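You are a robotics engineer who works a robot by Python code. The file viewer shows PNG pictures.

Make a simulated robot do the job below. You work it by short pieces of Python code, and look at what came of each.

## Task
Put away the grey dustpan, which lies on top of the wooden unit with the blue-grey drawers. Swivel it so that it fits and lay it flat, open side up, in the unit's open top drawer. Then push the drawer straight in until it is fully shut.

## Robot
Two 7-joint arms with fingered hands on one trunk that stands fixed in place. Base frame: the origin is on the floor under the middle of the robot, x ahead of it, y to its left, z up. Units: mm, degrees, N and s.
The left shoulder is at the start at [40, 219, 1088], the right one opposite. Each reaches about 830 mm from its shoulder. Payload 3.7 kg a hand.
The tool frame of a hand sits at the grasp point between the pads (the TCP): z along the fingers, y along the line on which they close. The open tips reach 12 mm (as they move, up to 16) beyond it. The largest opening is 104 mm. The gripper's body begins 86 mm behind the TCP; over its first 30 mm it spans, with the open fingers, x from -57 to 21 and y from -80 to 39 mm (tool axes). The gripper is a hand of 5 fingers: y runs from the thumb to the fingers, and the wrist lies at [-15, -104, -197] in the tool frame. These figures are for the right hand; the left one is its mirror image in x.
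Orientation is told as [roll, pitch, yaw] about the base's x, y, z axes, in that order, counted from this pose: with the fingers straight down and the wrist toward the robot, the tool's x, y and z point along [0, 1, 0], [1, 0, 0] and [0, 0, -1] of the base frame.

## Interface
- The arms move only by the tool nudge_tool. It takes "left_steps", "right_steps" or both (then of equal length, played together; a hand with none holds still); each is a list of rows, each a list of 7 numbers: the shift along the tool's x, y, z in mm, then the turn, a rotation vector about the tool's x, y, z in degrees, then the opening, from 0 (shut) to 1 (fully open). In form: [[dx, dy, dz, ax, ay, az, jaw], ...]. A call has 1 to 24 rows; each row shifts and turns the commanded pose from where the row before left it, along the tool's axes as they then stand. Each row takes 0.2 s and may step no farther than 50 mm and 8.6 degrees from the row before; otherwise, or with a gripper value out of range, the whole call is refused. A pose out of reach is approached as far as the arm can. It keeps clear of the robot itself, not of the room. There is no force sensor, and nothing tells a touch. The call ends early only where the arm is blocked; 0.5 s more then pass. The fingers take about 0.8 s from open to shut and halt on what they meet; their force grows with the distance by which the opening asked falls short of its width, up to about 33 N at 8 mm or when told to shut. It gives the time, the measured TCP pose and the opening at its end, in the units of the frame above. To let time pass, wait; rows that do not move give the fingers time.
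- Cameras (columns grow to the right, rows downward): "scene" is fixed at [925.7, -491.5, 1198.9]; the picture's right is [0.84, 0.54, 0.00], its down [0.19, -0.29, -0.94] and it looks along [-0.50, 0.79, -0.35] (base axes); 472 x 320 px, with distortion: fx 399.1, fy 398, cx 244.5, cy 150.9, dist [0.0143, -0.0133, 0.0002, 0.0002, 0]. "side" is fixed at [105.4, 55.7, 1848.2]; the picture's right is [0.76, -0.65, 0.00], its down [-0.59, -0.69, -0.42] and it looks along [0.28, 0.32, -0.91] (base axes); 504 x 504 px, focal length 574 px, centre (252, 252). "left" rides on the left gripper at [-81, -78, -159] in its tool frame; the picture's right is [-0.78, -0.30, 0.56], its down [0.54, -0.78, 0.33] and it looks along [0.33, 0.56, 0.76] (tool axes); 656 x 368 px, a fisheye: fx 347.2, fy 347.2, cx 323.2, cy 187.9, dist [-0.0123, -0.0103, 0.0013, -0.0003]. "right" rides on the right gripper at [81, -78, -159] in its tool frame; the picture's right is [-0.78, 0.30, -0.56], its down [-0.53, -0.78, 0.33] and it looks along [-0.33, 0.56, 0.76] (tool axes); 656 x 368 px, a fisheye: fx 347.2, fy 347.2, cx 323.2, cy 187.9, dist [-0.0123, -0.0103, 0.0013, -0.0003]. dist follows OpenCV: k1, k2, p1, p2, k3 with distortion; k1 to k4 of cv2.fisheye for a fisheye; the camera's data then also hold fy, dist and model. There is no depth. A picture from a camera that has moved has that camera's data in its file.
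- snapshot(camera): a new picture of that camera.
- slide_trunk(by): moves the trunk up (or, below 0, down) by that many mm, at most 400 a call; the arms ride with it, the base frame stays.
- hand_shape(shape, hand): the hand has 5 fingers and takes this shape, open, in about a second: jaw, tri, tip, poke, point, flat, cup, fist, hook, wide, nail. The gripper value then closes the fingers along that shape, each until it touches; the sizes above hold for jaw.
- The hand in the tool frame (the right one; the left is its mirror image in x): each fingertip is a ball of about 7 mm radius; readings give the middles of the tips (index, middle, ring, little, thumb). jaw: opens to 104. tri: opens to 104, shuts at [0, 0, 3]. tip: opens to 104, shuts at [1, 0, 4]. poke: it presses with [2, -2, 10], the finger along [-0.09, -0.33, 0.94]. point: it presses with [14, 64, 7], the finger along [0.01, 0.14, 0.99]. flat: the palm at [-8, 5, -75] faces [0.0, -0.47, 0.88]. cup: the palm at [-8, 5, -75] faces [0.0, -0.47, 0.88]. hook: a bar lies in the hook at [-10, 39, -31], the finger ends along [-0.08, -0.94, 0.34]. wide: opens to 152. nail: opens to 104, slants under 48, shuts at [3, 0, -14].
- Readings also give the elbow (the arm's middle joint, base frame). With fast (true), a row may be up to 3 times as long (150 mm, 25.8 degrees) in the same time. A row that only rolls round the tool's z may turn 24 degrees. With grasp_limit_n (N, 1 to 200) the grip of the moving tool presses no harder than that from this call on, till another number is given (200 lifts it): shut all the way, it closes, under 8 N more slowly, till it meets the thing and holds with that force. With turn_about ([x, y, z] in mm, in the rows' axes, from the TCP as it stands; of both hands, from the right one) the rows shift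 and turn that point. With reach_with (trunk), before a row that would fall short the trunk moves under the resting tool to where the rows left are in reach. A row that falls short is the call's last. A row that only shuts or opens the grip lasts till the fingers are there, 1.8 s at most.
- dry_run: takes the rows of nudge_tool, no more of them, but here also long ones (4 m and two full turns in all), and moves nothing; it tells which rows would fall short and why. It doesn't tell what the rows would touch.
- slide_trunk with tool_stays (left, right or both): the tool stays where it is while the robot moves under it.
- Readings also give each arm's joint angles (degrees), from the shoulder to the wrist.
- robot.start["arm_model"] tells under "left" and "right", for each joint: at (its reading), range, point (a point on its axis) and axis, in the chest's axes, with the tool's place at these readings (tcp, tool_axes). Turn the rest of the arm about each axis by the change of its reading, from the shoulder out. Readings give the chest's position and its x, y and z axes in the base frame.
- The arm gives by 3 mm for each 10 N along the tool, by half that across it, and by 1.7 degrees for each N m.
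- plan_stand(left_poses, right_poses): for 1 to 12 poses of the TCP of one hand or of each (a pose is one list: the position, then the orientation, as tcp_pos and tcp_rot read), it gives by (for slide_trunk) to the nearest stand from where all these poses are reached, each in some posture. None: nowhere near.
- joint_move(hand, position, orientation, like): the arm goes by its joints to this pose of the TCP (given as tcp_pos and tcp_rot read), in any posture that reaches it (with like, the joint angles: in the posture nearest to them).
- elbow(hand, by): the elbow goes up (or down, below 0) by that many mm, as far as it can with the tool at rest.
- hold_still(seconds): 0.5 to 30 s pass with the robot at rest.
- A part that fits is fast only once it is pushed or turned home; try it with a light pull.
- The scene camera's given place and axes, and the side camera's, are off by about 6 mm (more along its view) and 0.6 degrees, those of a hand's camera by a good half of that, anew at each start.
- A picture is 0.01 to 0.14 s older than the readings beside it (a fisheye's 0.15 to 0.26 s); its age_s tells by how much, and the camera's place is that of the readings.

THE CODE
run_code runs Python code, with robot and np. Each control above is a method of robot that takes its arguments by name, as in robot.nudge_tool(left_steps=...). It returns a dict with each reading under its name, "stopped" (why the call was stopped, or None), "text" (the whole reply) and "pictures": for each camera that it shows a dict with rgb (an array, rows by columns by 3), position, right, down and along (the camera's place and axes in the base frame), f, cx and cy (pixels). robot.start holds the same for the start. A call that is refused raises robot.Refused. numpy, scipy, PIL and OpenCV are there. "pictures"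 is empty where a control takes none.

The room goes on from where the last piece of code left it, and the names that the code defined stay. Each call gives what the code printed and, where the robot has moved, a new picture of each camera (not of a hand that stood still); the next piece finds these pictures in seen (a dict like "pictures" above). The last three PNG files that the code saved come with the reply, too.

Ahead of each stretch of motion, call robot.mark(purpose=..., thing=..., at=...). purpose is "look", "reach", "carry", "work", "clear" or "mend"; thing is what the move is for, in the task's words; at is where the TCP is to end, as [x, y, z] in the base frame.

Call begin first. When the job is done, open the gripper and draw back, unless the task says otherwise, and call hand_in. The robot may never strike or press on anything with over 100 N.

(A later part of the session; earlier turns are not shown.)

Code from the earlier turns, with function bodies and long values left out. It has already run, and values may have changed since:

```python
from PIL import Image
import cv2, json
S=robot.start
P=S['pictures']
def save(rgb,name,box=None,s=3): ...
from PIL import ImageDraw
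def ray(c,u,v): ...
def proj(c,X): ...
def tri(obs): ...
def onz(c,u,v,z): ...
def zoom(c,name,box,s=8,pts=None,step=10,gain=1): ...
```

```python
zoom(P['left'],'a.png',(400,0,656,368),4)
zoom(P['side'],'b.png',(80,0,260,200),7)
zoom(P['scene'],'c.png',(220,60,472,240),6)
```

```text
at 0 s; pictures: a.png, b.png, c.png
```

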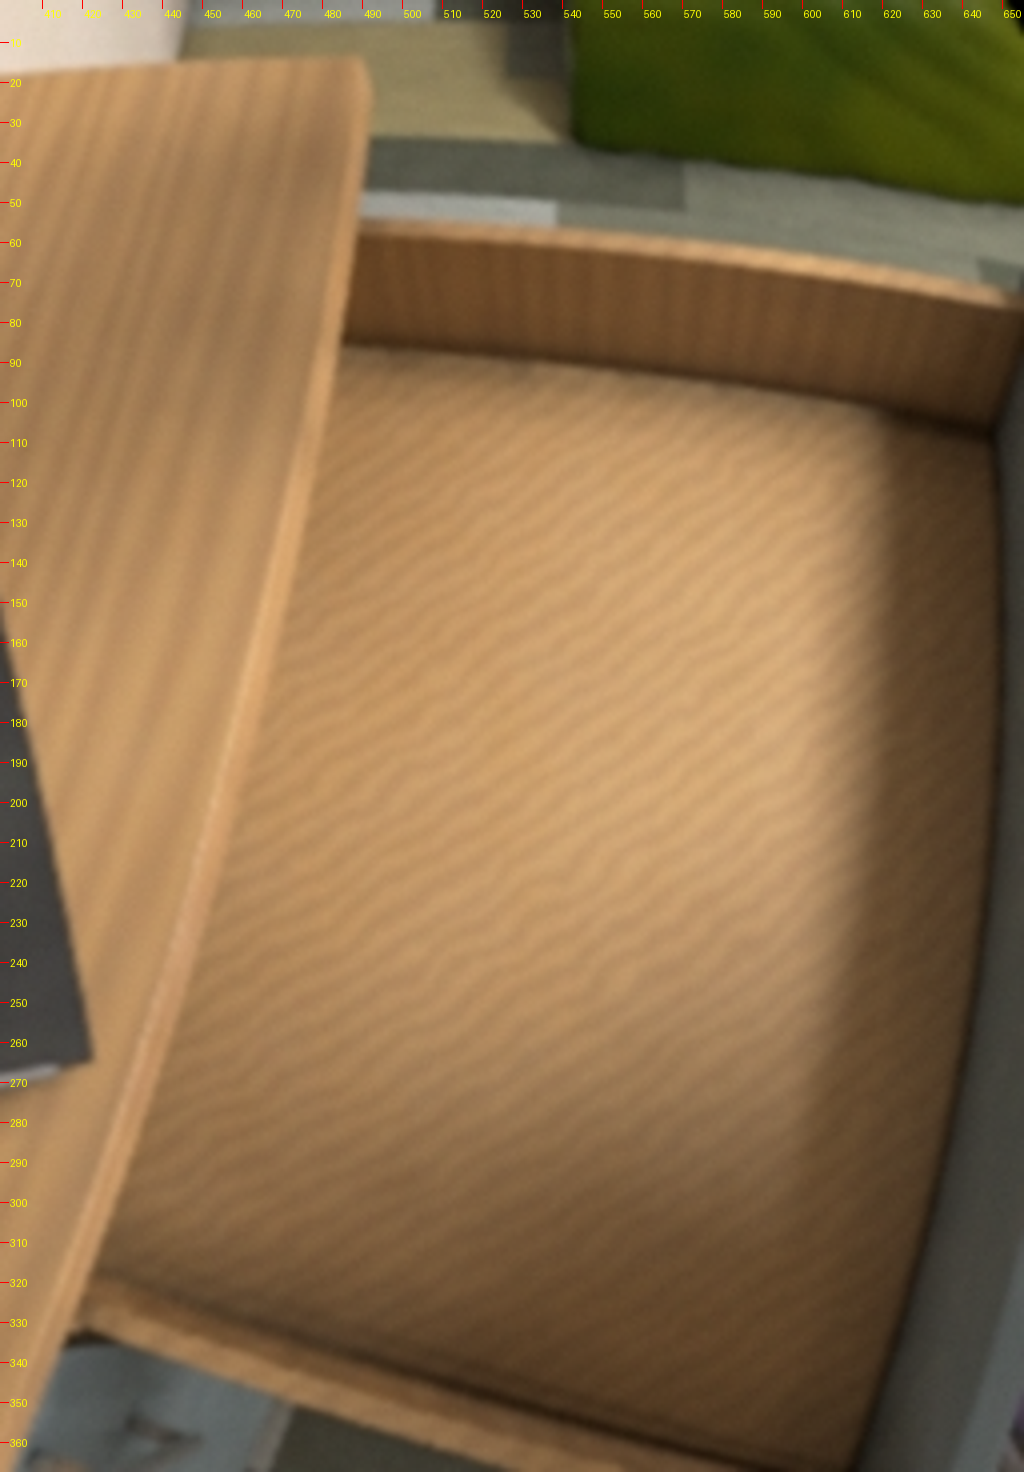

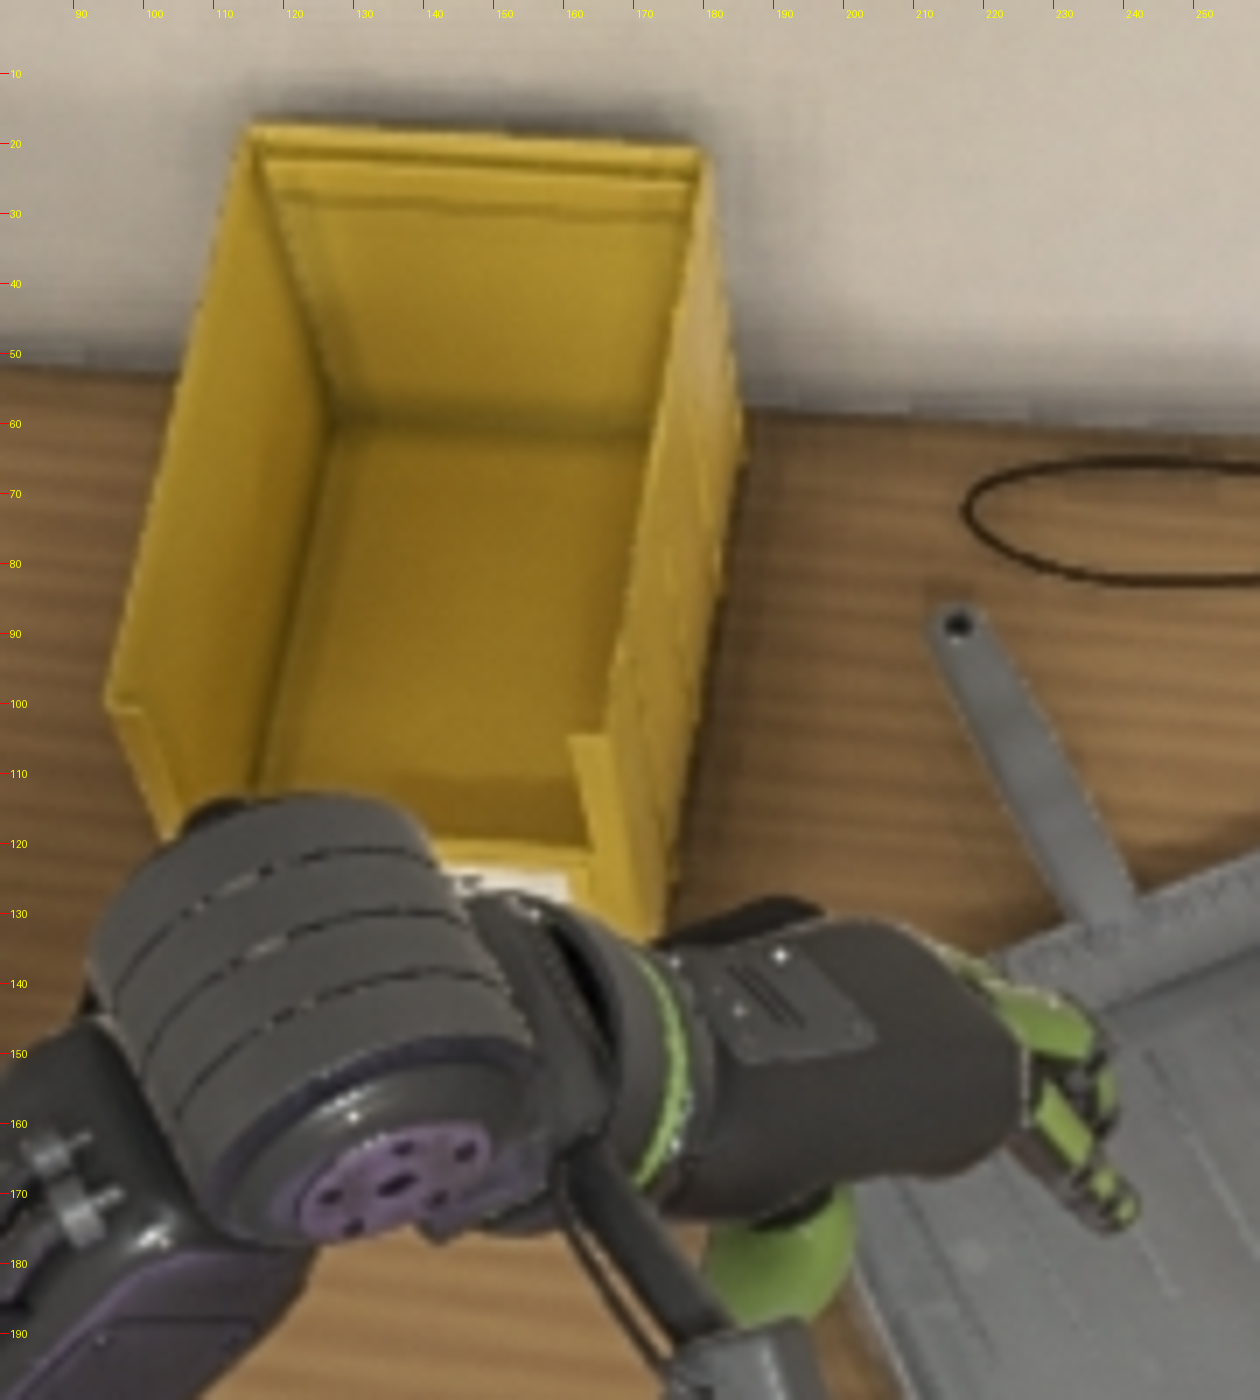

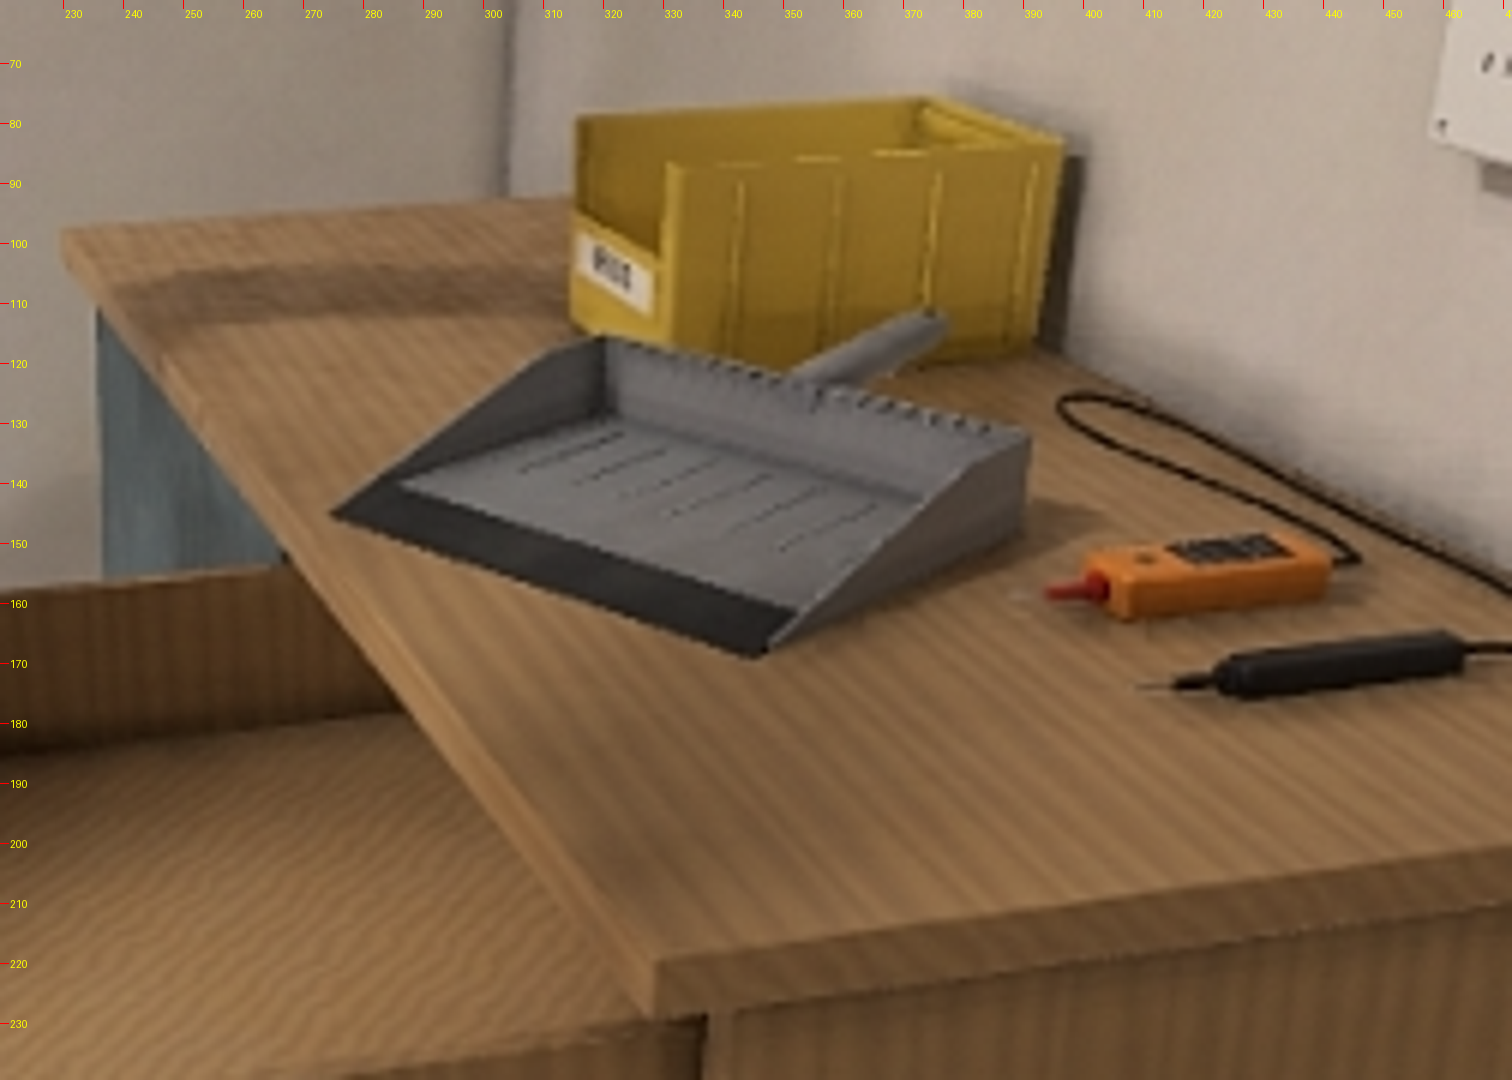

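```python
from scipy.spatial.transform import Rotation as Ro
from scipy.optimize import least_squares
R0=np.array([[0,1,0],[1,0,0],[0,0,-1.]]).T
def Rm(rpy): return Ro.from_euler('xyz',rpy,degrees=True).as_matrix()@R0
def rpy_of(R): return Ro.from_matrix(R@R0.T).as_euler('xyz',degrees=True)
obs={
 'lipL':{'side':(229.8,241.8),'scene':(274.2,145.2),'left':(422.7,264.7)},
 'lipR':{'side':(332.5,197.8),'scene':(345.8,169.2),'left':(389.5,111.7),'right':(85.5,41)},
 'backR':{'side':(288,110),'scene':(391,131.5)},
 'hole':{'side':(216.3,88.5),'scene':(374.5,111.7)},
 'cornerTop':{'side':(435.5,261.5),'scene':(328.5,219.6),'left':(489.5,13.7),'right':(222.5,100)},
 'cornerBot':{'side':(432.5,267.5),'scene':(328,228.8),'right':(217,109.7)},
 'frontRout':{'side':(428.5,425.5),'scene':(161.3,248),'right':(266.5,311)},
 'hR':{'side':(334.5,442),'scene':(146.3,231)},
 'hL':{'side':(247,436),'scene':(147.3,196)},
 'button':{'side':(330.5,120.7),'scene':(410.3,152.4),'left':(293.5,107.5)},
 'redtip':{'side':(329.4,140.8),'scene':(393.6,158.3),'left':(316.5,111.3)},
 'binFR':{'side':(166.3,104.5),'scene':(332.5,86.8)},
 'binBR':{'side':(180.5,20.5),'scene':(396.5,82.8)},
 'binFL':{'side':(94.5,100.5),'scene':(315.3,79)},
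 'binBL':{'side':(115,17),'scene':(374,75.5)},
 'blackL':{'side':(222.3,222.5),'left':(388.7,269.5)},
 'blackR':{'side':(322.7,180.3),'left':(363,121),'right':(74,22.5)},
 'backcorner':{'side':(423,72),'left':(280.5,36)},
}
for k,o in obs.items():
    X,e=tri([(P[c],*uv) for c,uv in o.items()]);print(k,X.round(1),e)
for h in ('left','right'):
    T=np.array(S[h+'_tcp_pos']);R=Rm(S[h+'_tcp_rot'])
    tips=T+np.array(S[h+'_fingertips'])@R.T
    globals()['tips_'+h]=tips
zoom(P['scene'],'a.png',(140,0,310,100),8,proj(P['scene'],np.vstack([tips_left,tips_right])))
zoom(P['side'],'b.png',(150,120,270,230),9,proj(P['side'],np.vstack([tips_left])))
zoom(P['left'],'c.png',(200,120,400,368),5,proj(P['left'],np.vstack([tips_left])))
```

```text
lipL [404.5 475.2 805.5] [2.8, 8.4, 6.0]
lipR [638.5 414.2 801.4] [3.8, 11.4, 4.1, 3.8]
backR [694.4 619.4 856.8] [8.2, 8.2]
hole [608.2 758.  870. ] [9.2, 9.2]
cornerTop [692.7 170.6 798.8] [3.6, 5.7, 3.5, 3.1]
cornerBot [691.8 170.8 775.9] [3.4, 7.7, 5.3]
frontRout [449.6 -39.4 769.3] [5.0, 4.0, 8.0]
hR [311.8  56.  708.5] [0.0, 0.0]
hL [193.7 173.5 714.7] [2.2, 2.2]
button [761.3 552.7 826.7] [6.3, 10.6, 4.4]
redtip [728.6 520.1 814.4] [5.5, 10.5, 5.1]
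binFR [471.  742.3 938.1] [8.1, 8.1]
binBR [632.6 904.1 940.1] [9.4, 9.4]
binFL [367.7 844.4 938. ] [8.2, 8.2]
binBL [ 530.1 1004.   941. ] [9.2, 9.2]
blackL [419.9 519.  798.2] [1.9, 1.9]
blackR [647.6 455.5 804.8] [1.1, 0.2, 0.9]
backcorner [1036.5  523.3  800.8] [1.9, 1.9]
at 0 s; pictures: a.png, b.png, c.png
```

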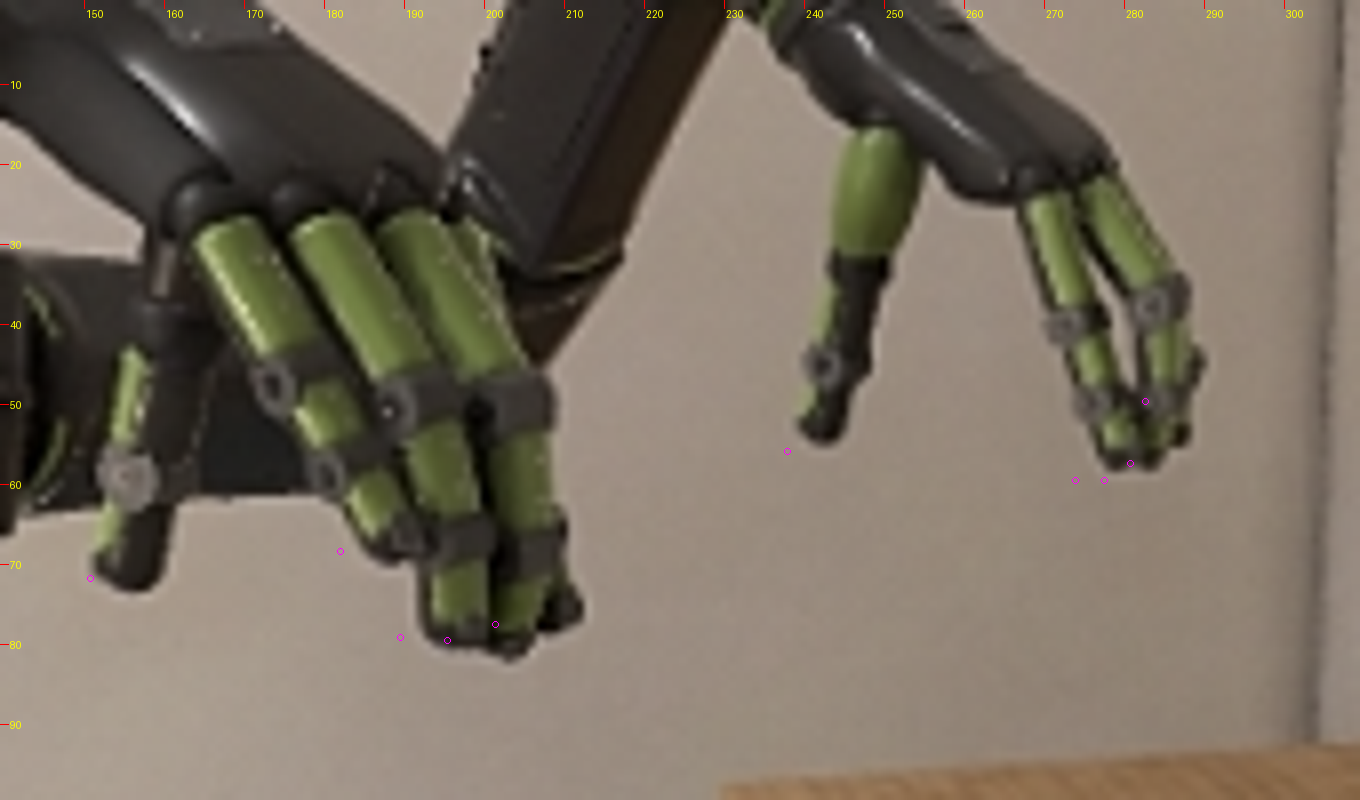

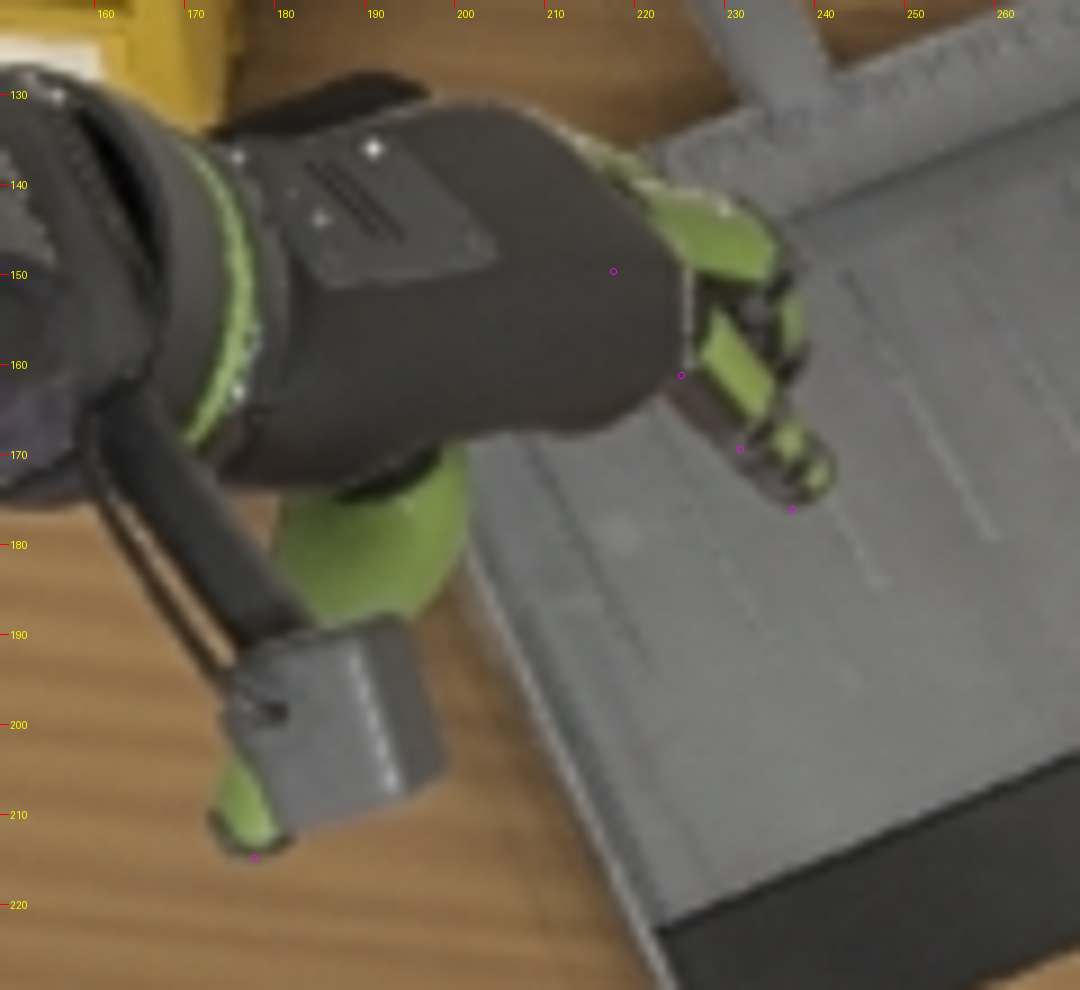

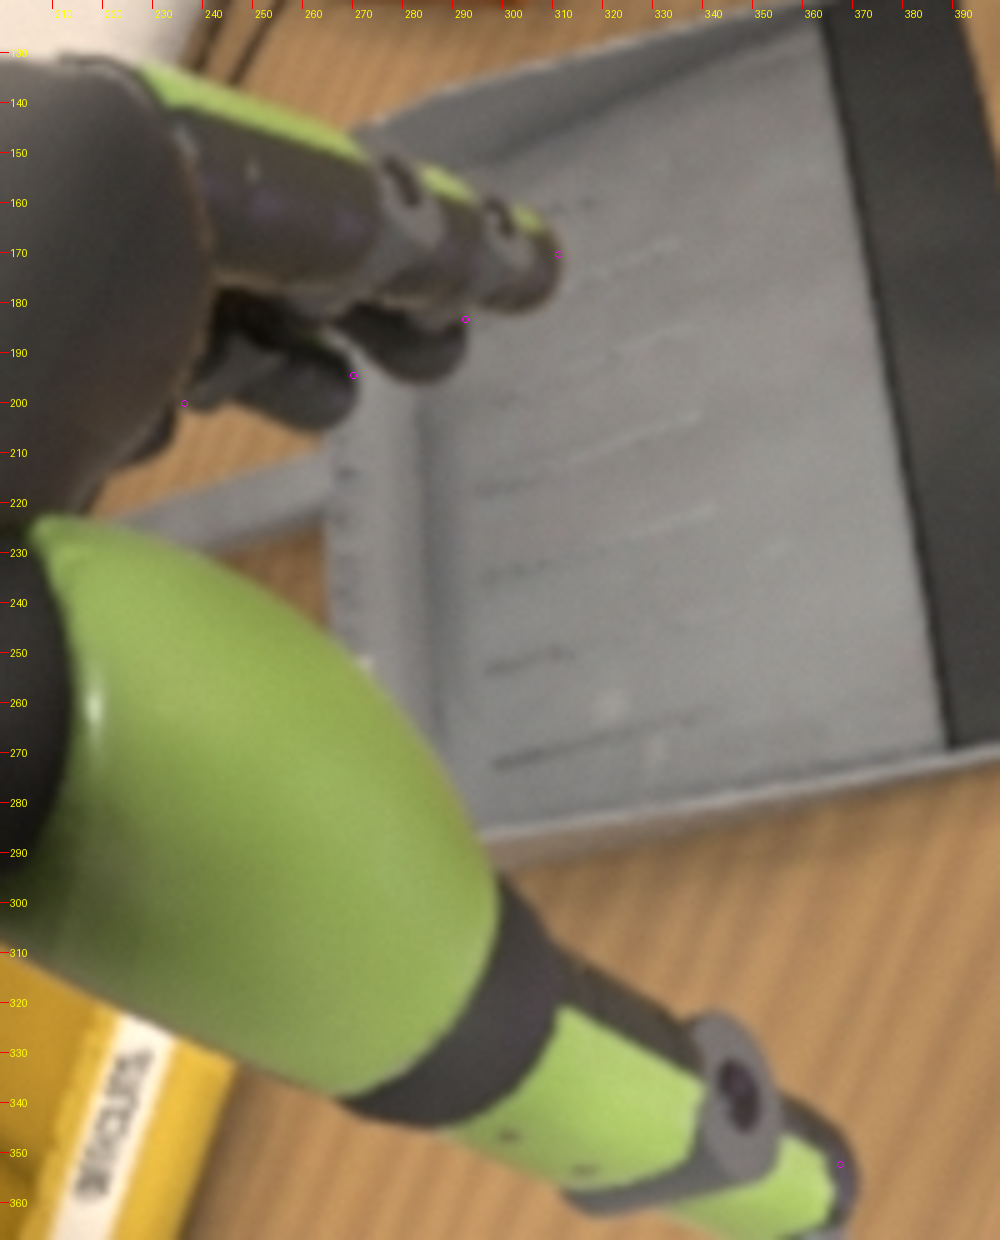

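```python
def adj(c,p):
    c=dict(c);Q=Ro.from_rotvec(np.radians(p[3:6])).as_matrix()
    B=np.stack([c['right'],c['down'],c['along']],1)
    c['position']=np.array(c['position'])+B@p[:3]
    B=B@Q
    c['right'],c['down'],c['along']=B.T
    return c
known=[('scene',tips_right[4],(156,69.7)),('scene',tips_right[3],(188.5,66)),('scene',tips_right[2],(196,76.5)),('scene',tips_right[1],(203,78.5)),('scene',tips_right[0],(209,75)),
('scene',tips_left[4],(242.5,52)),('scene',tips_left[0],(279,55.5)),('scene',tips_left[1],(283,55.5)),('scene',tips_left[2],(286,53)),
('side',tips_left[0],(238,172.3)),('side',tips_left[4],(177.5,210.5)),
('left',tips_left[0],(303,173)),('left',tips_left[1],(284,187.5)),('left',tips_left[2],(262,197)),('left',tips_left[4],(361,356))]
cams=['side','scene','left','right']
names=list(obs)
X0=np.array([tri([(P[c],*uv) for c,uv in obs[k].items()])[0] for k in names])
def res(x):
    C={c:adj(P[c],x[6*i:6*i+6]) for i,c in enumerate(cams)}
    X=x[24:].reshape(-1,3);r=[]
    for i,c in enumerate(cams):
        s=1 if i<2 else .6
        r+=list(x[6*i:6*i+6]/(s*np.array([4,4,7,.45,.45,.45])))
    for k,Xk in zip(names,X):
        for c,uv in obs[k].items(): r+=list((proj(C[c],Xk)[0]-uv)/0.6)
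    for c,Xk,uv in known: r+=list((proj(C[c],Xk)[0]-uv)/(1.2 if c!='left' else 3))
    D=dict(zip(names,X))
    r+=[(D['lipL'][2]-D['lipR'][2])/1,(D['cornerTop'][2]+1.5-D['lipR'][2])/1.5,(D['backcorner'][2]-D['cornerTop'][2])/1.5,(D['hL'][2]-D['hR'][2])/1,(D['binFR'][2]-D['binBL'][2])/1.5,(D['binBR'][2]-D['binFL'][2])/1.5]
    return np.array(r)
sol=least_squares(res,np.r_[np.zeros(24),X0.ravel()],loss='soft_l1')
print(sol.x[:24].reshape(4,6).round(2),np.sqrt(np.mean(sol.fun**2)))
CP={c:sol.x[6*i:6*i+6] for i,c in enumerate(cams)}
C={c:adj(P[c],CP[c]) for c in cams}
D=dict(zip(names,sol.x[24:].reshape(-1,3)))
for k in names: print(k,D[k].round(1),{c:(proj(C[c],D[k])[0]-uv).round(1).tolist() for c,uv in obs[k].items()})
for c,Xk,uv in known: print(c,(proj(C[c],Xk)[0]-uv).round(1))
```

```text
[[-2.100e-01  2.800e+00 -1.489e+01 -2.800e-01  8.000e-02 -9.000e-02]
 [-7.650e+00 -2.470e+00  6.830e+00 -5.100e-01 -4.200e-01  4.400e-01]
 [ 3.390e+00 -1.080e+00  3.400e-01  1.800e-01  3.500e-01  1.000e-02]
 [ 2.900e-01  1.810e+00  4.420e+00 -1.300e-01  3.000e-02 -6.000e-02]] 0.5856192598906246
lipL [399.3 466.9 801. ] {'side': [-0.1, -0.2], 'scene': [0.1, 0.1], 'left': [0.1, 0.0]}
lipR [632.5 404.8 801. ] {'side': [0.3, -0.2], 'scene': [-0.6, 0.2], 'left': [-0.1, 0.2], 'right': [0.0, -0.1]}
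backR [685.9 610.8 850.9] {'side': [-0.0, 0.0], 'scene': [0.1, -0.0]}
hole [599.1 751.5 861.8] {'side': [0.0, -0.1], 'scene': [-0.2, 0.1]}
cornerTop [687.3 162.5 799.2] {'side': [-0.0, 0.4], 'scene': [1.2, -0.5], 'left': [-0.3, -0.1], 'right': [-0.0, 1.1]}
cornerBot [685.1 161.8 776.7] {'side': [-0.7, -0.4], 'scene': [-0.3, 0.2], 'right': [0.5, -0.1]}
frontRout [445.5 -48.5 769.3] {'side': [0.0, 1.1], 'scene': [0.2, -0.2], 'right': [-0.1, -0.3]}
hR [305.6  43.3 710.8] {'side': [0.2, 0.4], 'scene': [0.4, -0.5]}
hL [185.7 161.8 711.2] {'side': [-0.1, -0.3], 'scene': [-0.3, 0.7]}
button [753.5 542.5 824.8] {'side': [-0.0, -0.1], 'scene': [-0.1, 0.1], 'left': [0.1, -0.0]}
redtip [721.1 509.9 812.6] {'side': [0.0, 0.0], 'scene': [-0.2, 0.2], 'left': [-0.2, -0.1]}
binFR [462.  737.4 929.6] {'side': [0.0, -0.0], 'scene': [-0.0, -0.0]}
binBR [623.8 901.3 929.5] {'side': [-0.1, 0.2], 'scene': [0.3, 0.1]}
binFL [357.4 840.9 928.9] {'side': [0.1, -0.1], 'scene': [-0.2, -0.3]}
binBL [ 520.5 1002.8  929.7] {'side': [-0.1, 0.2], 'scene': [0.3, -0.1]}
blackL [414.8 509.2 805.5] {'side': [0.1, -0.1], 'left': [0.1, 0.1]}
blackR [644.6 447.8 805.5] {'side': [0.6, -0.2], 'left': [0.1, 0.1], 'right': [-0.3, 0.0]}
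backcorner [1036.6  515.6  798.9] {'side': [-0.3, -0.2], 'left': [0.2, -0.3]}
scene [ 0.3 -0.2]
scene [-0.2 -0.1]
scene [-0.2  0.1]
scene [-1.3 -1.5]
scene [-1.3 -0.1]
scene [0.3 0.5]
scene [0.4 0.3]
scene [0.  0.3]
scene [0.2 0.6]
side [-0.8  0.4]
side [0.9 0.3]
left [0.8 0.1]
left [ 1.4 -1.4]
left [1.1 0.3]
left [-2.1 -0.2]
at 0 s; pictures: none, as the robot has not moved
```

```python
np.set_printoptions(suppress=True,precision=1)
e1=onz(C['side'],160,243.2,799.5);e2=D['cornerTop'];e3=onz(C['scene'],229.8,97.7,799.5)
print(e1,e3)
for p,q in((e1,e2),(e3,e2),(D['hL'],D['hR']),(D['backcorner'],e2),(D['binBR'],D['binFR'])): print(np.degrees(np.arctan2(*(p-q)[1::-1])))
ang=np.radians(45.3)
B=np.array([np.cos(ang),np.sin(ang),0]);A=np.array([-np.sin(ang),np.cos(ang),0]);Z=np.array([0,0,1.]);O=np.array([*D['cornerTop'][:2],0])
def U(X): X=np.array(X)-O;return np.stack([X@A,X@B,X@Z],-1)
def W(a,b,z): return O+a*A+b*B+z*Z
for k in names: print(k,U(D[k]))
def onplane(c,u,v,n,p0):
    o,d=ray(c,u,v);return o+d*((p0-o)@n)/(d@n)
print('front top L out/in',U(onz(C['scene'],156.5,153,769.3)),U(onz(C['scene'],162.2,153,769.3)))
print('front top R in',U(onz(C['scene'],169.5,246.5,769.3)),U(onz(C['right'],262,301,769.3)))
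print('front top side',[U(onz(C['side'],u,v,769.3)) for u,v in((170,397),(170,406),(400,414.5),(400,423.3))])
for z in (740,745,750,755):
    print(z,'Lwall in top',U(onz(C['side'],176,396,z)),U(onz(C['side'],194.5,252,z)),U(onz(C['scene'],164,164.3,z)),U(onz(C['scene'],266,154.8,z)))
    print(z,'Rwall in top',U(onz(C['side'],402.5,266,z)),U(onz(C['right'],180.5,113,z)),U(onz(C['right'],235,303,z)),U(onz(C['left'],490,58,z)),U(onz(C['left'],640,74,z)),U(onz(C['scene'],182,249.3,z)))
for z in (660,665,670,675,680):
    print(z,'L floor',U(onz(C['side'],182.5,396,z)),U(onz(C['side'],199,252,z)),U(onz(C['scene'],167,191.3,z)),U(onz(C['scene'],285,177.3,z)))
    print(z,'R floor',U(onz(C['side'],393.5,266,z)),U(onz(C['right'],166.5,115,z)),U(onz(C['right'],218,307,z)),U(onz(C['left'],485,85.5,z)),U(onz(C['left'],648,108,z)))
```

```text
[288.7 557.5 799.5] [-53.5 896.1 799.5]
135.26561061884505
135.28355883537697
135.34336310581233
45.30486023999611
45.37112083226074
lipL [418.8  13.8 801. ]
lipR [209.4 133.6 801. ]
backR [316.3 317.6 850.9]
hole [477.  356.6 861.8]
cornerTop [  0.    0.  799.2]
cornerBot [  1.1  -2.1 776.7]
frontRout [  23.5 -320.2  769.3]
hR [ 187.5 -353.2  710.8]
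hL [ 356.  -353.4  711.2]
button [220.2 316.6 824.8]
redtip [220.3 270.7 812.6]
binFR [564.5 250.1 929.6]
binBR [564.8 480.4 929.5]
binFL [711.6 250.1 928.9]
binBL [709.7 479.9 929.7]
blackL [437.6  54.7 805.5]
blackR [231.  172.7 805.5]
backcorner [  0.  496.6 798.9]
front top L out/in [ 522.9 -320.9  769.3] [ 518.7 -304.3  769.3]
front top R in [  24.2 -305.6  769.3] [  24.5 -304.5  769.3]
front top side [array([ 504.2, -301.7,  769.3]), array([ 502. , -318.1,  769.3]), array([  75. , -302.3,  769.3]), array([  75.6, -318.2,  769.3])]
740 Lwall in top [ 497.4 -293.8  740. ] [496.8  12.7 740. ] [ 500.1 -302.   740. ] [501.   12.5 740. ]
740 Rwall in top [ 51.8  12.6 740. ] [ 51.3  18.2 740. ] [  54.2 -295.9  740. ] [ 51.7   6.4 740. ] [  51.1 -267.9  740. ] [  52.9 -282.4  740. ]
745 Lwall in top [ 496.6 -294.7  745. ] [496.1  10.4 745. ] [ 487.8 -302.   745. ] [488.8   9.  745. ]
745 Rwall in top [ 53.1  10.3 745. ] [ 53.1  15.4 745. ] [  56.  -295.5  745. ] [ 55.8   4.9 745. ] [  55.1 -266.4  745. ] [  45.5 -282.6  745. ]
750 Lwall in top [ 495.9 -295.5  750. ] [495.4   8.2 750. ] [ 475.6 -302.   750. ] [476.5   5.6 750. ]
750 Rwall in top [ 54.4   8.1 750. ] [ 54.9  12.6 750. ] [  57.8 -295.1  750. ] [ 59.8   3.5 750. ] [  59.2 -265.   750. ] [  38.2 -282.8  750. ]
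755 Lwall in top [ 495.2 -296.4  755. ] [494.7   5.9 755. ] [ 463.4 -302.   755. ] [464.3   2.1 755. ]
755 Rwall in top [ 55.6   5.8 755. ] [ 56.7   9.8 755. ] [  59.5 -294.7  755. ] [ 63.9   2.  755. ] [  63.2 -263.6  755. ] [  30.8 -283.   755. ]
660 L floor [ 495.3 -278.5  660. ] [497.8  49.6 660. ] [ 480.  -300.2  660. ] [491.2  73.8 660. ]
660 R floor [ 51.8  47.3 660. ] [ 51.5  61.4 660. ] [  57.6 -299.1  660. ] [ 56.4  31.4 660. ] [  59.7 -300.3  660. ]
665 L floor [ 494.7 -279.4  665. ] [497.1  47.4 665. ] [ 469.8 -300.2  665. ] [480.9  70.3 665. ]
665 R floor [ 53.  45. 665.] [ 53.1  58.7 665. ] [  59.1 -298.7  665. ] [ 59.9  29.9 665. ] [  63.1 -298.8  665. ]
670 L floor [ 494.  -280.3  670. ] [496.5  45.1 670. ] [ 459.6 -300.3  670. ] [470.5  66.8 670. ]
670 R floor [ 54.2  42.7 670. ] [ 54.6  55.9 670. ] [  60.6 -298.3  670. ] [ 63.3  28.4 670. ] [  66.5 -297.3  670. ]
675 L floor [ 493.4 -281.2  675. ] [495.8  42.8 675. ] [ 449.4 -300.3  675. ] [460.2  63.3 675. ]
675 R floor [ 55.4  40.5 675. ] [ 56.2  53.1 675. ] [  62.1 -298.   675. ] [ 66.7  27.  675. ] [  69.9 -295.8  675. ]
680 L floor [ 492.7 -282.1  680. ] [495.1  40.6 680. ] [ 439.1 -300.3  680. ] [449.9  59.8 680. ]
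680 R floor [ 56.6  38.2 680. ] [ 57.7  50.3 680. ] [  63.6 -297.6  680. ] [ 70.2  25.5 680. ] [  73.3 -294.3  680. ]
at 0 s; pictures: none, as the robot has not moved
```

```python
L0=(D['lipL']+D['lipR'])/2;L0[2]=800
hd=D['hole']-L0;hd[2]=0;hd/=np.linalg.norm(hd);hl=np.array([-hd[1],hd[0],0])
print(L0,np.degrees(np.arctan2(hd[1],hd[0])))
def PN(X): X=np.array(X)-L0;return np.stack([X@hd,X@hl,X@Z],-1)
for k in ('lipL','lipR','backR','hole'): print(k,PN(D[k]))
for u,v in ((351,121.2),(360,116.5),(368,112.8),(373,111),(377.5,113.5),(376,116.5),(368,120.3),(362,123.5)): print('scene',u,v,PN(onplane(C['scene'],u,v,hl,L0)))
for u,v in ((234,131.5),(242,127.5),(222.3,110),(232.8,108),(212.3,90),(220,87)): print('side',u,v,PN(onz(C['side'],u,v,850)))
print(PN(onz(C['scene'],319.5,115.3,851)),PN(onz(C['scene'],389.7,148.5,800)))
zoom(C['scene'],'a.png',(335,100,395,140),20)
zoom(C['left'],'b.png',(215,195,295,245),15)
# arm model
AM=S['arm_model']
def fk(h,q):
    m=AM[h];T=np.eye(4);pts=[]
    for i in range(7):
        p=np.array(m['point'][i]);a=np.array(m['axis'][i])
        pts.append(T[:3,:3]@p+T[:3,3])
        Q=Ro.from_rotvec(a/np.linalg.norm(a)*np.radians(q[i]-m['at'][i])).as_matrix()
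        M=np.eye(4);M[:3,:3]=Q;M[:3,3]=p-Q@p;T=T@M
    return T[:3,:3]@np.array(m['tcp'])+T[:3,3],T[:3,:3]@np.array(m['tool_axes']).T,np.array(pts)
for q4 in (2,5,10,15,20,30,40):
    q=list(AM['left']['at']);q[3]=q4;p=fk('left',q)[2];print(q4,np.linalg.norm(p[5]-p[1]))
```

```text
[515.9 435.8 800. ] 75.23401668174239
lipL [  0.3 120.6   1. ]
lipR [  -0.3 -120.6    1. ]
backR [ 212.5 -119.8   50.9]
hole [326.5  -0.   61.8]
scene 351 121.2 [198.9  -0.   57.7]
scene 360 116.5 [245.6   0.   62.7]
scene 368 112.8 [289.4   0.   65.7]
scene 373 111 [318.    0.   65.9]
scene 377.5 113.5 [347.5   0.   52.1]
scene 376 116.5 [340.2   0.   43.6]
scene 368 120.3 [294.    0.   40.7]
scene 362 123.5 [260.9   0.   37.4]
side 234 131.5 [212.5  10.6  50. ]
side 242 127.5 [214.5  -9.4  50. ]
side 222.3 110 [275.6   9.4  50. ]
side 232.8 108 [270.6 -13.6  50. ]
side 212.3 90 [335.7   6.5  50. ]
side 220 87 [336.  -12.5  50. ]
[203.6 118.   51. ] [ 215.5 -120.8    0. ]
2 610.5931855994519
5 611.1538382111927
10 611.1588945596702
15 610.0024292876561
20 607.6866543710457
30 599.5971038301515
40 586.9521207617221
at 0 s; pictures: a.png, b.png
```

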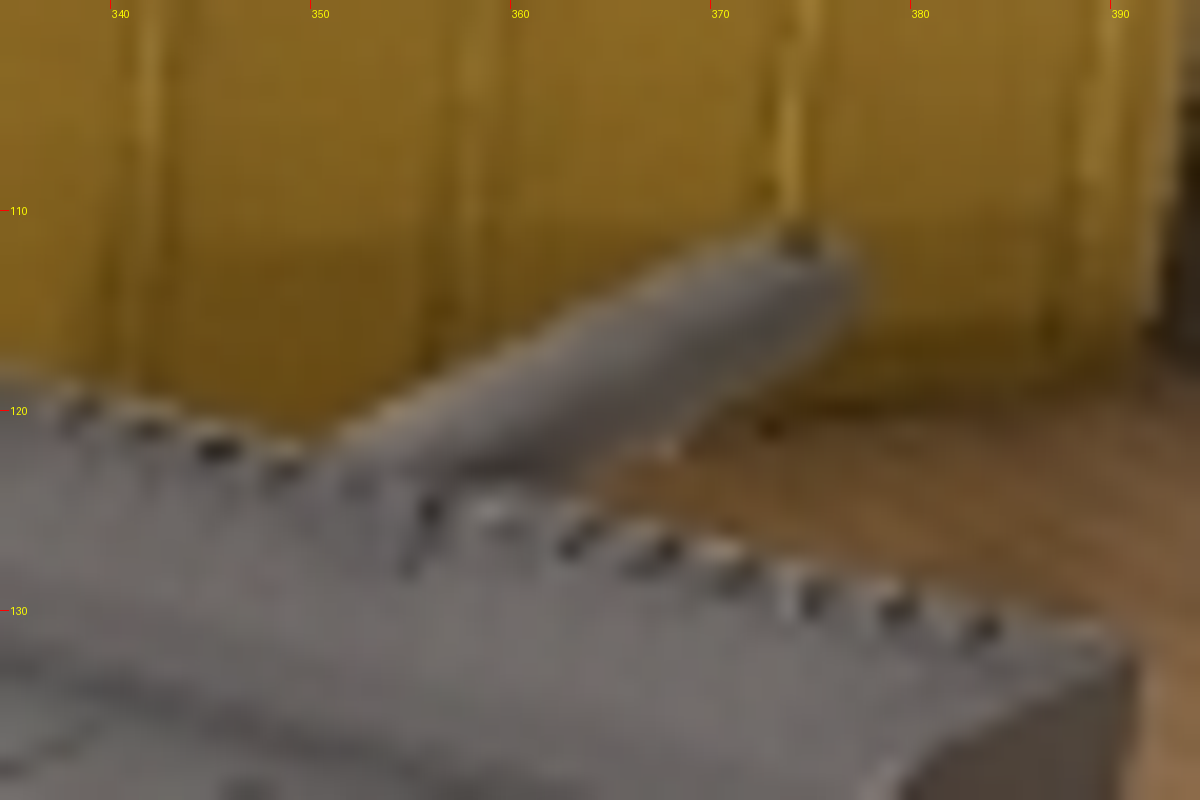

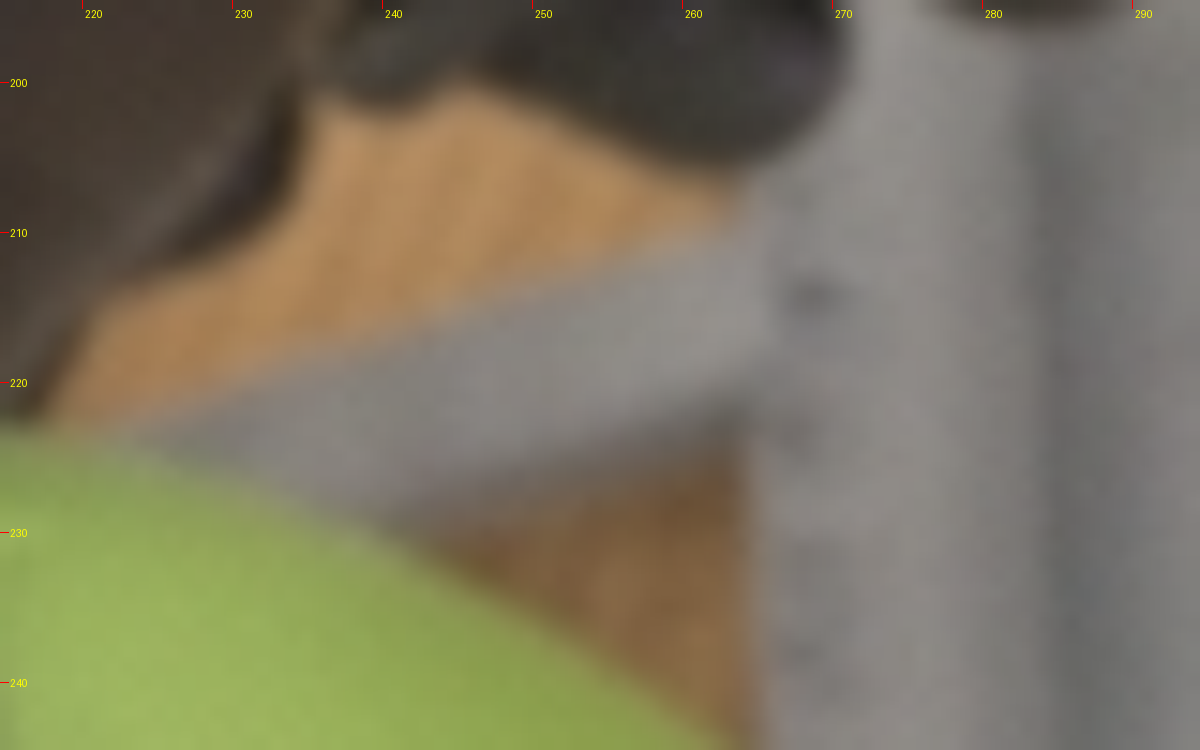

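```python
def Rz(d): return Ro.from_euler('z',d,degrees=True).as_matrix()
def Rax(a,d): return Ro.from_rotvec(np.array(a,float)/np.linalg.norm(a)*np.radians(d)).as_matrix()
cmd={h:(np.array(S[h+'_tcp_pos'],float),Rm(S[h+'_tcp_rot'])) for h in ('left','right')}
def torows(start,poses):
    p,R=start;rows=[]
    for q,Q,j in poses:
        rows.append([*(R.T@(q-p)),*Ro.from_matrix(R.T@Q).as_rotvec(degrees=True),float(j)]);p,R=q,Q
    return [[float(x) for x in r] for r in rows]
def grasp_R(hdir_deg,tilt):
    # left hand: tool x along the handle (toward its end), fingers leaning toward the handle's end
    return Rz(hdir_deg-90)@R0@Rax([0,1,0],tilt)
hang=np.degrees(np.arctan2(hd[1],hd[0]))
for tilt in (20,25,30):
    Rg=grasp_R(hang,tilt);pg=L0+240*hd+48*Z
    Rp=grasp_R(135.3,tilt);pp=W(345,-151,655+48)
    print(tilt,Rg[:,2].round(2),rpy_of(Rg),pg,pp,np.linalg.norm(pg+Rg@[15,-104,-197]-[40,219.6,1089]))
    way=[(pg-70*Rg[:,2],Rg,.6),(pg,Rg,.6),(pg+40*Z-20*hd,Rg,0),(pp+190*Z,Rp,0),(pp,Rp,0),(pp-120*Rp[:,2],Rp,.5)]
    print(robot.dry_run(left_steps=torows(cmd['left'],way))['text'])
```

```text
20 [ 0.1  0.3 -0.9] [ 20.    0.  -14.8] [577.1 667.9 848. ] [335.9 297.9 703. ] 600.5271953184338
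every row is in reach
left fingertips at the last pose, as now bent (base frame): [[408.0, 307.0, 812.0], [397.0, 319.0, 817.0], [387.0, 330.0, 827.0], [380.0, 333.0, 850.0], [322.0, 228.0, 815.0]]
25 [ 0.1  0.4 -0.9] [ 25.    0.  -14.8] [577.1 667.9 848. ] [335.9 297.9 703. ] 586.9718451338006
every row is in reach
left fingertips at the last pose, as now bent (base frame): [[414.0, 301.0, 808.0], [404.0, 312.0, 814.0], [395.0, 323.0, 825.0], [389.0, 324.0, 848.0], [328.0, 221.0, 811.0]]
30 [ 0.1  0.5 -0.9] [ 30.    0.  -14.8] [577.1 667.9 848. ] [335.9 297.9 703. ] 574.2142303072283
left hand would fall short: row 4, 5, 6 (row 4: joint 2, 5 at its end (1 is at the shoulder); short by 348.0 mm and 50.0 degrees; another posture of the arm reaches the last pose; with reach_with the robot looks for a place from which the rows are in reach)
left fingertips at the last pose, as now bent (base frame): [[421.0, 294.0, 803.0], [411.0, 306.0, 810.0], [402.0, 315.0, 822.0], [398.0, 316.0, 846.0], [335.0, 214.0, 806.0]]
at 3 s; pictures: scene, side
```

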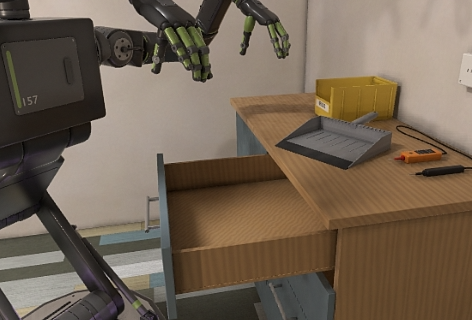

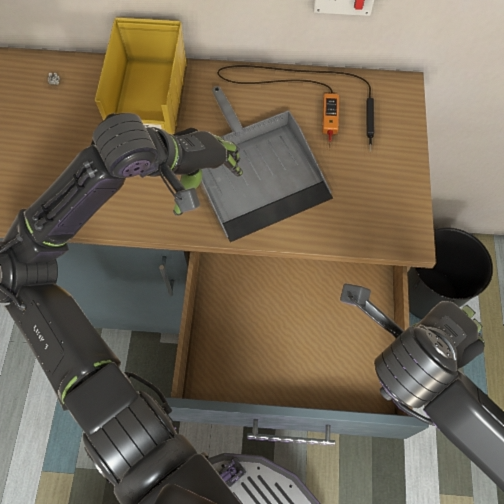

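```python
CH=np.array(S['chest position']);CA=np.array(S['chest axes']).T
def fkw(h,q,dz=0):
    p,R,pts=fk(h,q);o=CH+[0,0,dz]
    return o+CA@p,CA@R,o+pts@CA.T
print(fkw('left',S['left_joint angles'])[0],fkw('right',S['right_joint angles'])[0])
def ik(h,p,R,q0,dz=0,w=0.02):
    lo,hi=np.array(AM[h]['range']).T
    def f(q):
        a,Q,_=fkw(h,q,dz)
        return np.r_[a-p,3*Ro.from_matrix(Q.T@R).as_rotvec(degrees=True),w*(q-q0)]
    s=least_squares(f,np.clip(q0,lo+2.1,hi-2.1),bounds=(lo+2,hi-2))
    return s.x,np.linalg.norm(s.fun[:6])
rng=np.random.default_rng(0)
def allik(h,p,R,dz=0,n=25):
    lo,hi=np.array(AM[h]['range']).T;out=[]
    for i in range(n):
        q,e=ik(h,p,R,lo+(hi-lo)*rng.uniform(.1,.9,7),dz,0.005)
        if e<1.5: out.append(q)
    return sorted(out,key=lambda q:(q[5]>0,fkw(h,q,dz)[2][3][2]))
tilt=25
Rg=grasp_R(hang,tilt);Rp=grasp_R(135.3,tilt)
for nm,(p,R) in {'grasp':(pg,Rg),'over':(pp+190*Z,Rp),'place':(pp,Rp)}.items():
    print(nm)
    for q in allik('left',p,R,n=20): print('  ',q.round(0),fkw('left',q)[2][3].round(0),fkw('left',q)[2][5].round(0))
```

```text
[ 358.1  459.6 1064. ] [ 421.2   59.4 1079.4]
grasp
   [ 55.  47.   2.  40.  40. -63. -61.] [230. 451. 981.] [ 458.  627. 1033.]
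   [ 55.  50.  -7.  40.  47. -61. -59.] [222. 460. 987.] [ 458.  627. 1033.]
   [ 55.  50.  -8.  40.  48. -61. -58.] [221. 461. 988.] [ 458.  627. 1033.]
   [ 66.  30.  52.  40.  -7. -69. -83.] [289. 391. 991.] [ 458.  627. 1033.]
   [ 57.  54. -22.  40.  59. -57. -55.] [ 211.  473. 1001.] [ 458.  627. 1033.]
   [ 73.  26.  70.  40. -26. -67. -91.] [ 307.  376. 1017.] [ 458.  627. 1033.]
   [  89.   25.  104.   40.  -60.  -56. -104.] [ 318.  373. 1078.] [ 458.  627. 1033.]
   [ 104.   35.  145.   40. -107.  -39. -106.] [ 290.  410. 1137.] [ 458.  627. 1033.]
   [  56.   41.   18.   40. -154.   67.  113.] [247. 432. 975.] [ 458.  627. 1033.]
   [  55.   48.   -1.   40. -137.   62.  120.] [226. 454. 983.] [ 458.  627. 1033.]
   [ 79.  63. -82.  40. -83.  42. 129.] [ 198.  494. 1061.] [ 458.  627. 1033.]
   [ 87.  25. 100.  40. 124.  58.  78.] [ 319.  372. 1070.] [ 458.  627. 1033.]
   [ 85.  63. -96.  40. -74.  39. 128.] [ 200.  494. 1074.] [ 458.  627. 1033.]
   [ 91.  26. 110.  40. 114.  54.  75.] [ 317.  376. 1089.] [ 458.  627. 1033.]
   [ 104.   58. -145.   40.  -31.   29.  115.] [ 219.  481. 1118.] [ 458.  627. 1033.]
   [ 104.   58. -145.   40.  -31.   29.  115.] [ 219.  481. 1118.] [ 458.  627. 1033.]
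over
   [ 112.   49. -117.  134.   75. -113.  117.] [ 248.  448. 1162.] [ 312.  175. 1078.]
   [ 112.   49. -117.  134.   75. -113.  117.] [ 248.  448. 1162.] [ 312.  175. 1078.]
   [ 112.   49. -117.  134.   75. -113.  117.] [ 248.  448. 1162.] [ 312.  175. 1078.]
   [ 112.   49. -117.  134.   75. -113.  117.] [ 248.  448. 1162.] [ 312.  175. 1078.]
   [ 112.   49. -117.  134.   75. -113.  117.] [ 248.  448. 1162.] [ 312.  175. 1078.]
   [ 112.   49. -117.  134.   75. -113.  117.] [ 248.  448. 1162.] [ 312.  175. 1078.]
   [ -64.  132.   58.  134.   77. -110.  118.] [ 248.  443. 1179.] [ 312.  175. 1078.]
   [ -64.  132.   58.  134.   77. -109.  118.] [ 248.  442. 1180.] [ 312.  175. 1078.]
   [-46. 145.  36. 134.  84. -90. 121.] [ 243.  392. 1263.] [ 312.  175. 1078.]
   [ 112.   49. -117.  134. -105.  113.  -63.] [ 248.  448. 1162.] [ 312.  175. 1078.]
place
   [  -3.   -6.   -5.  120.  -50. -101.   24.] [ 42. 186. 773.] [312. 175. 888.]
   [  -0.   11.  -17.  120.  -37. -113.   38.] [ 59. 273. 776.] [312. 175. 888.]
   [ -3. -21.   5. 120. -59. -87.  15.] [ 43. 108. 792.] [312. 175. 888.]
   [ -3. -21.   5. 120. -59. -87.  15.] [ 43. 108. 792.] [312. 175. 888.]
   [ -3. -21.   5. 120. -59. -87.  15.] [ 43. 108. 792.] [312. 175. 888.]
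   [  61.   48.  -99.  120.   37. -113.  113.] [237. 444. 978.] [312. 175. 888.]
   [  61.   48.  -99.  120.   37. -113.  113.] [237. 444. 978.] [312. 175. 888.]
   [  61.   48.  -99.  120.   37. -113.  113.] [237. 444. 978.] [312. 175. 888.]
   [  61.   48.  -99.  120.   37. -113.  113.] [237. 444. 978.] [312. 175. 888.]
   [  75.   45. -116.  120.   45. -106.  122.] [ 266.  432. 1021.] [312. 175. 888.]
   [  81.   43. -123.  120.   48. -102.  125.] [ 279.  423. 1040.] [312. 175. 888.]
   [  82.   43. -124.  120.   49. -102.  126.] [ 281.  422. 1043.] [312. 175. 888.]
   [  82.   42. -125.  120.   49. -102.  126.] [ 281.  421. 1044.] [312. 175. 888.]
   [  87.   40. -131.  120.   52.  -98.  129.] [ 293.  410. 1062.] [312. 175. 888.]
   [  -3.   -6.   -5.  120.  130.  100. -156.] [ 42. 184. 773.] [312. 175. 888.]
   [  97.   30. -145.  120. -121.   87.  -43.] [ 320.  370. 1107.] [312. 175. 888.]
at 3 s; pictures: none, as the robot has not moved
```

```python
def uniq(qs):
    out=[]
    for q in qs:
        if all(np.abs(q-r).max()>8 for r in out): out.append(q)
    return out
def show(nm,h,p,R,dz=0,n=16,sg=None):
    print(nm,h,p.round(0),rpy_of(R).round(0),'dz',dz)
    for q in uniq(allik(h,p,R,dz,n)):
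        if sg is None or q[5]*sg>0: print('  ',q.round(0),fkw(h,q,dz)[2][3].round(0),fkw(h,q,dz)[2][5].round(0))
for tilt in (22,):
    Rq=grasp_R(-44.7,tilt);pq=W(205,-151,703)
    show('place-120','left',pq,Rq,sg=-1);show('over-120','left',pq+175*Z,Rq,sg=-1)
    Rp=grasp_R(135.3,tilt);pp=W(365,-151,703)
    show('place+60','left',pp,Rp,sg=-1);show('over+60','left',pp+175*Z,Rp,sg=-1)
    show('place+60','left',pp,Rp,80,sg=-1);show('over+60','left',pp+175*Z,Rp,80,sg=-1)
```

```text
place-120 left [435. 199. 703.] [  22.    0. -135.] dz 0
   [  24.   19.   -5.   84.   65. -113. -123.] [181. 322. 823.] [466. 316. 892.]
   [  25.   26.  -13.   84.   74. -106. -121.] [180. 354. 838.] [466. 316. 892.]
   [  28.   32.  -22.   84.   81.  -99. -119.] [183. 382. 856.] [466. 316. 892.]
   [  36.   43.  -43.   84.   96.  -85. -119.] [195. 426. 904.] [466. 316. 892.]
   [ 89. -21. 128.  84. -87. -94. 153.] [ 342.  121. 1072.] [466. 316. 892.]
over-120 left [435. 199. 878.] [  22.    0. -135.] dz 0
   [  56.   51.  -46.   96.  111.  -93. -100.] [223. 457. 983.] [ 466.  316. 1067.]
   [  79.   58.  -79.   96.  125.  -79. -108.] [ 222.  478. 1058.] [ 466.  316. 1067.]
   [ 118.  -21.  135.   96. -107.  -98.  159.] [ 312.  119. 1220.] [ 466.  316. 1067.]
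place+60 left [322. 312. 703.] [22.  0. 45.] dz 0
   [  -3.   17.  -16.  124.  -30. -113.   43.] [ 42. 307. 783.] [291. 196. 891.]
   [ -6. -21.   8. 124. -54. -85.  12.] [ 29. 109. 791.] [291. 196. 891.]
   [  52.   54.  -90.  125.   29. -113.  110.] [200. 465. 965.] [291. 196. 892.]
   [  85.   46. -130.  124.   46.  -98.  130.] [ 269.  438. 1056.] [291. 196. 892.]
over+60 left [322. 312. 878.] [22.  0. 45.] dz 0
   [  20.  -21.    4.  139.  -70. -111.  -18.] [162. 107. 818.] [ 291.  196. 1067.]
   [ 108.   56. -116.  139.   69. -113.  117.] [ 226.  472. 1141.] [ 291.  196. 1067.]
   [-42. 145.  28. 139.  79. -83. 126.] [ 231.  394. 1274.] [ 291.  196. 1067.]
place+60 left [322. 312. 703.] [22.  0. 45.] dz 80
   [  -5.   22.  -23.  112.  -25. -103.   59.] [ 31. 330. 871.] [291. 196. 891.]
   [ -9. -21.  12. 112. -53. -73.  23.] [ 11. 110. 872.] [291. 196. 891.]
   [   5.   37.  -42.  112.   -8. -108.   77.] [ 80. 399. 910.] [291. 196. 891.]
   [  17.   44.  -59.  112.    4. -109.   91.] [122. 429. 945.] [291. 196. 892.]
   [  62.   46. -116.  112.   32.  -98.  124.] [ 243.  435. 1054.] [291. 196. 892.]
over+60 left [322. 312. 878.] [22.  0. 45.] dz 80
   [   5.  -21.    5.  135.  -60. -100.   -2.] [ 86. 108. 875.] [ 291.  196. 1066.]
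   [  86.   56. -111.  135.   52. -113.  118.] [ 233.  471. 1148.] [ 291.  196. 1067.]
   [-61. 145.  29. 135.  66. -85. 135.] [ 280.  394. 1283.] [ 291.  196. 1067.]
at 3 s; pictures: none, as the robot has not moved
```

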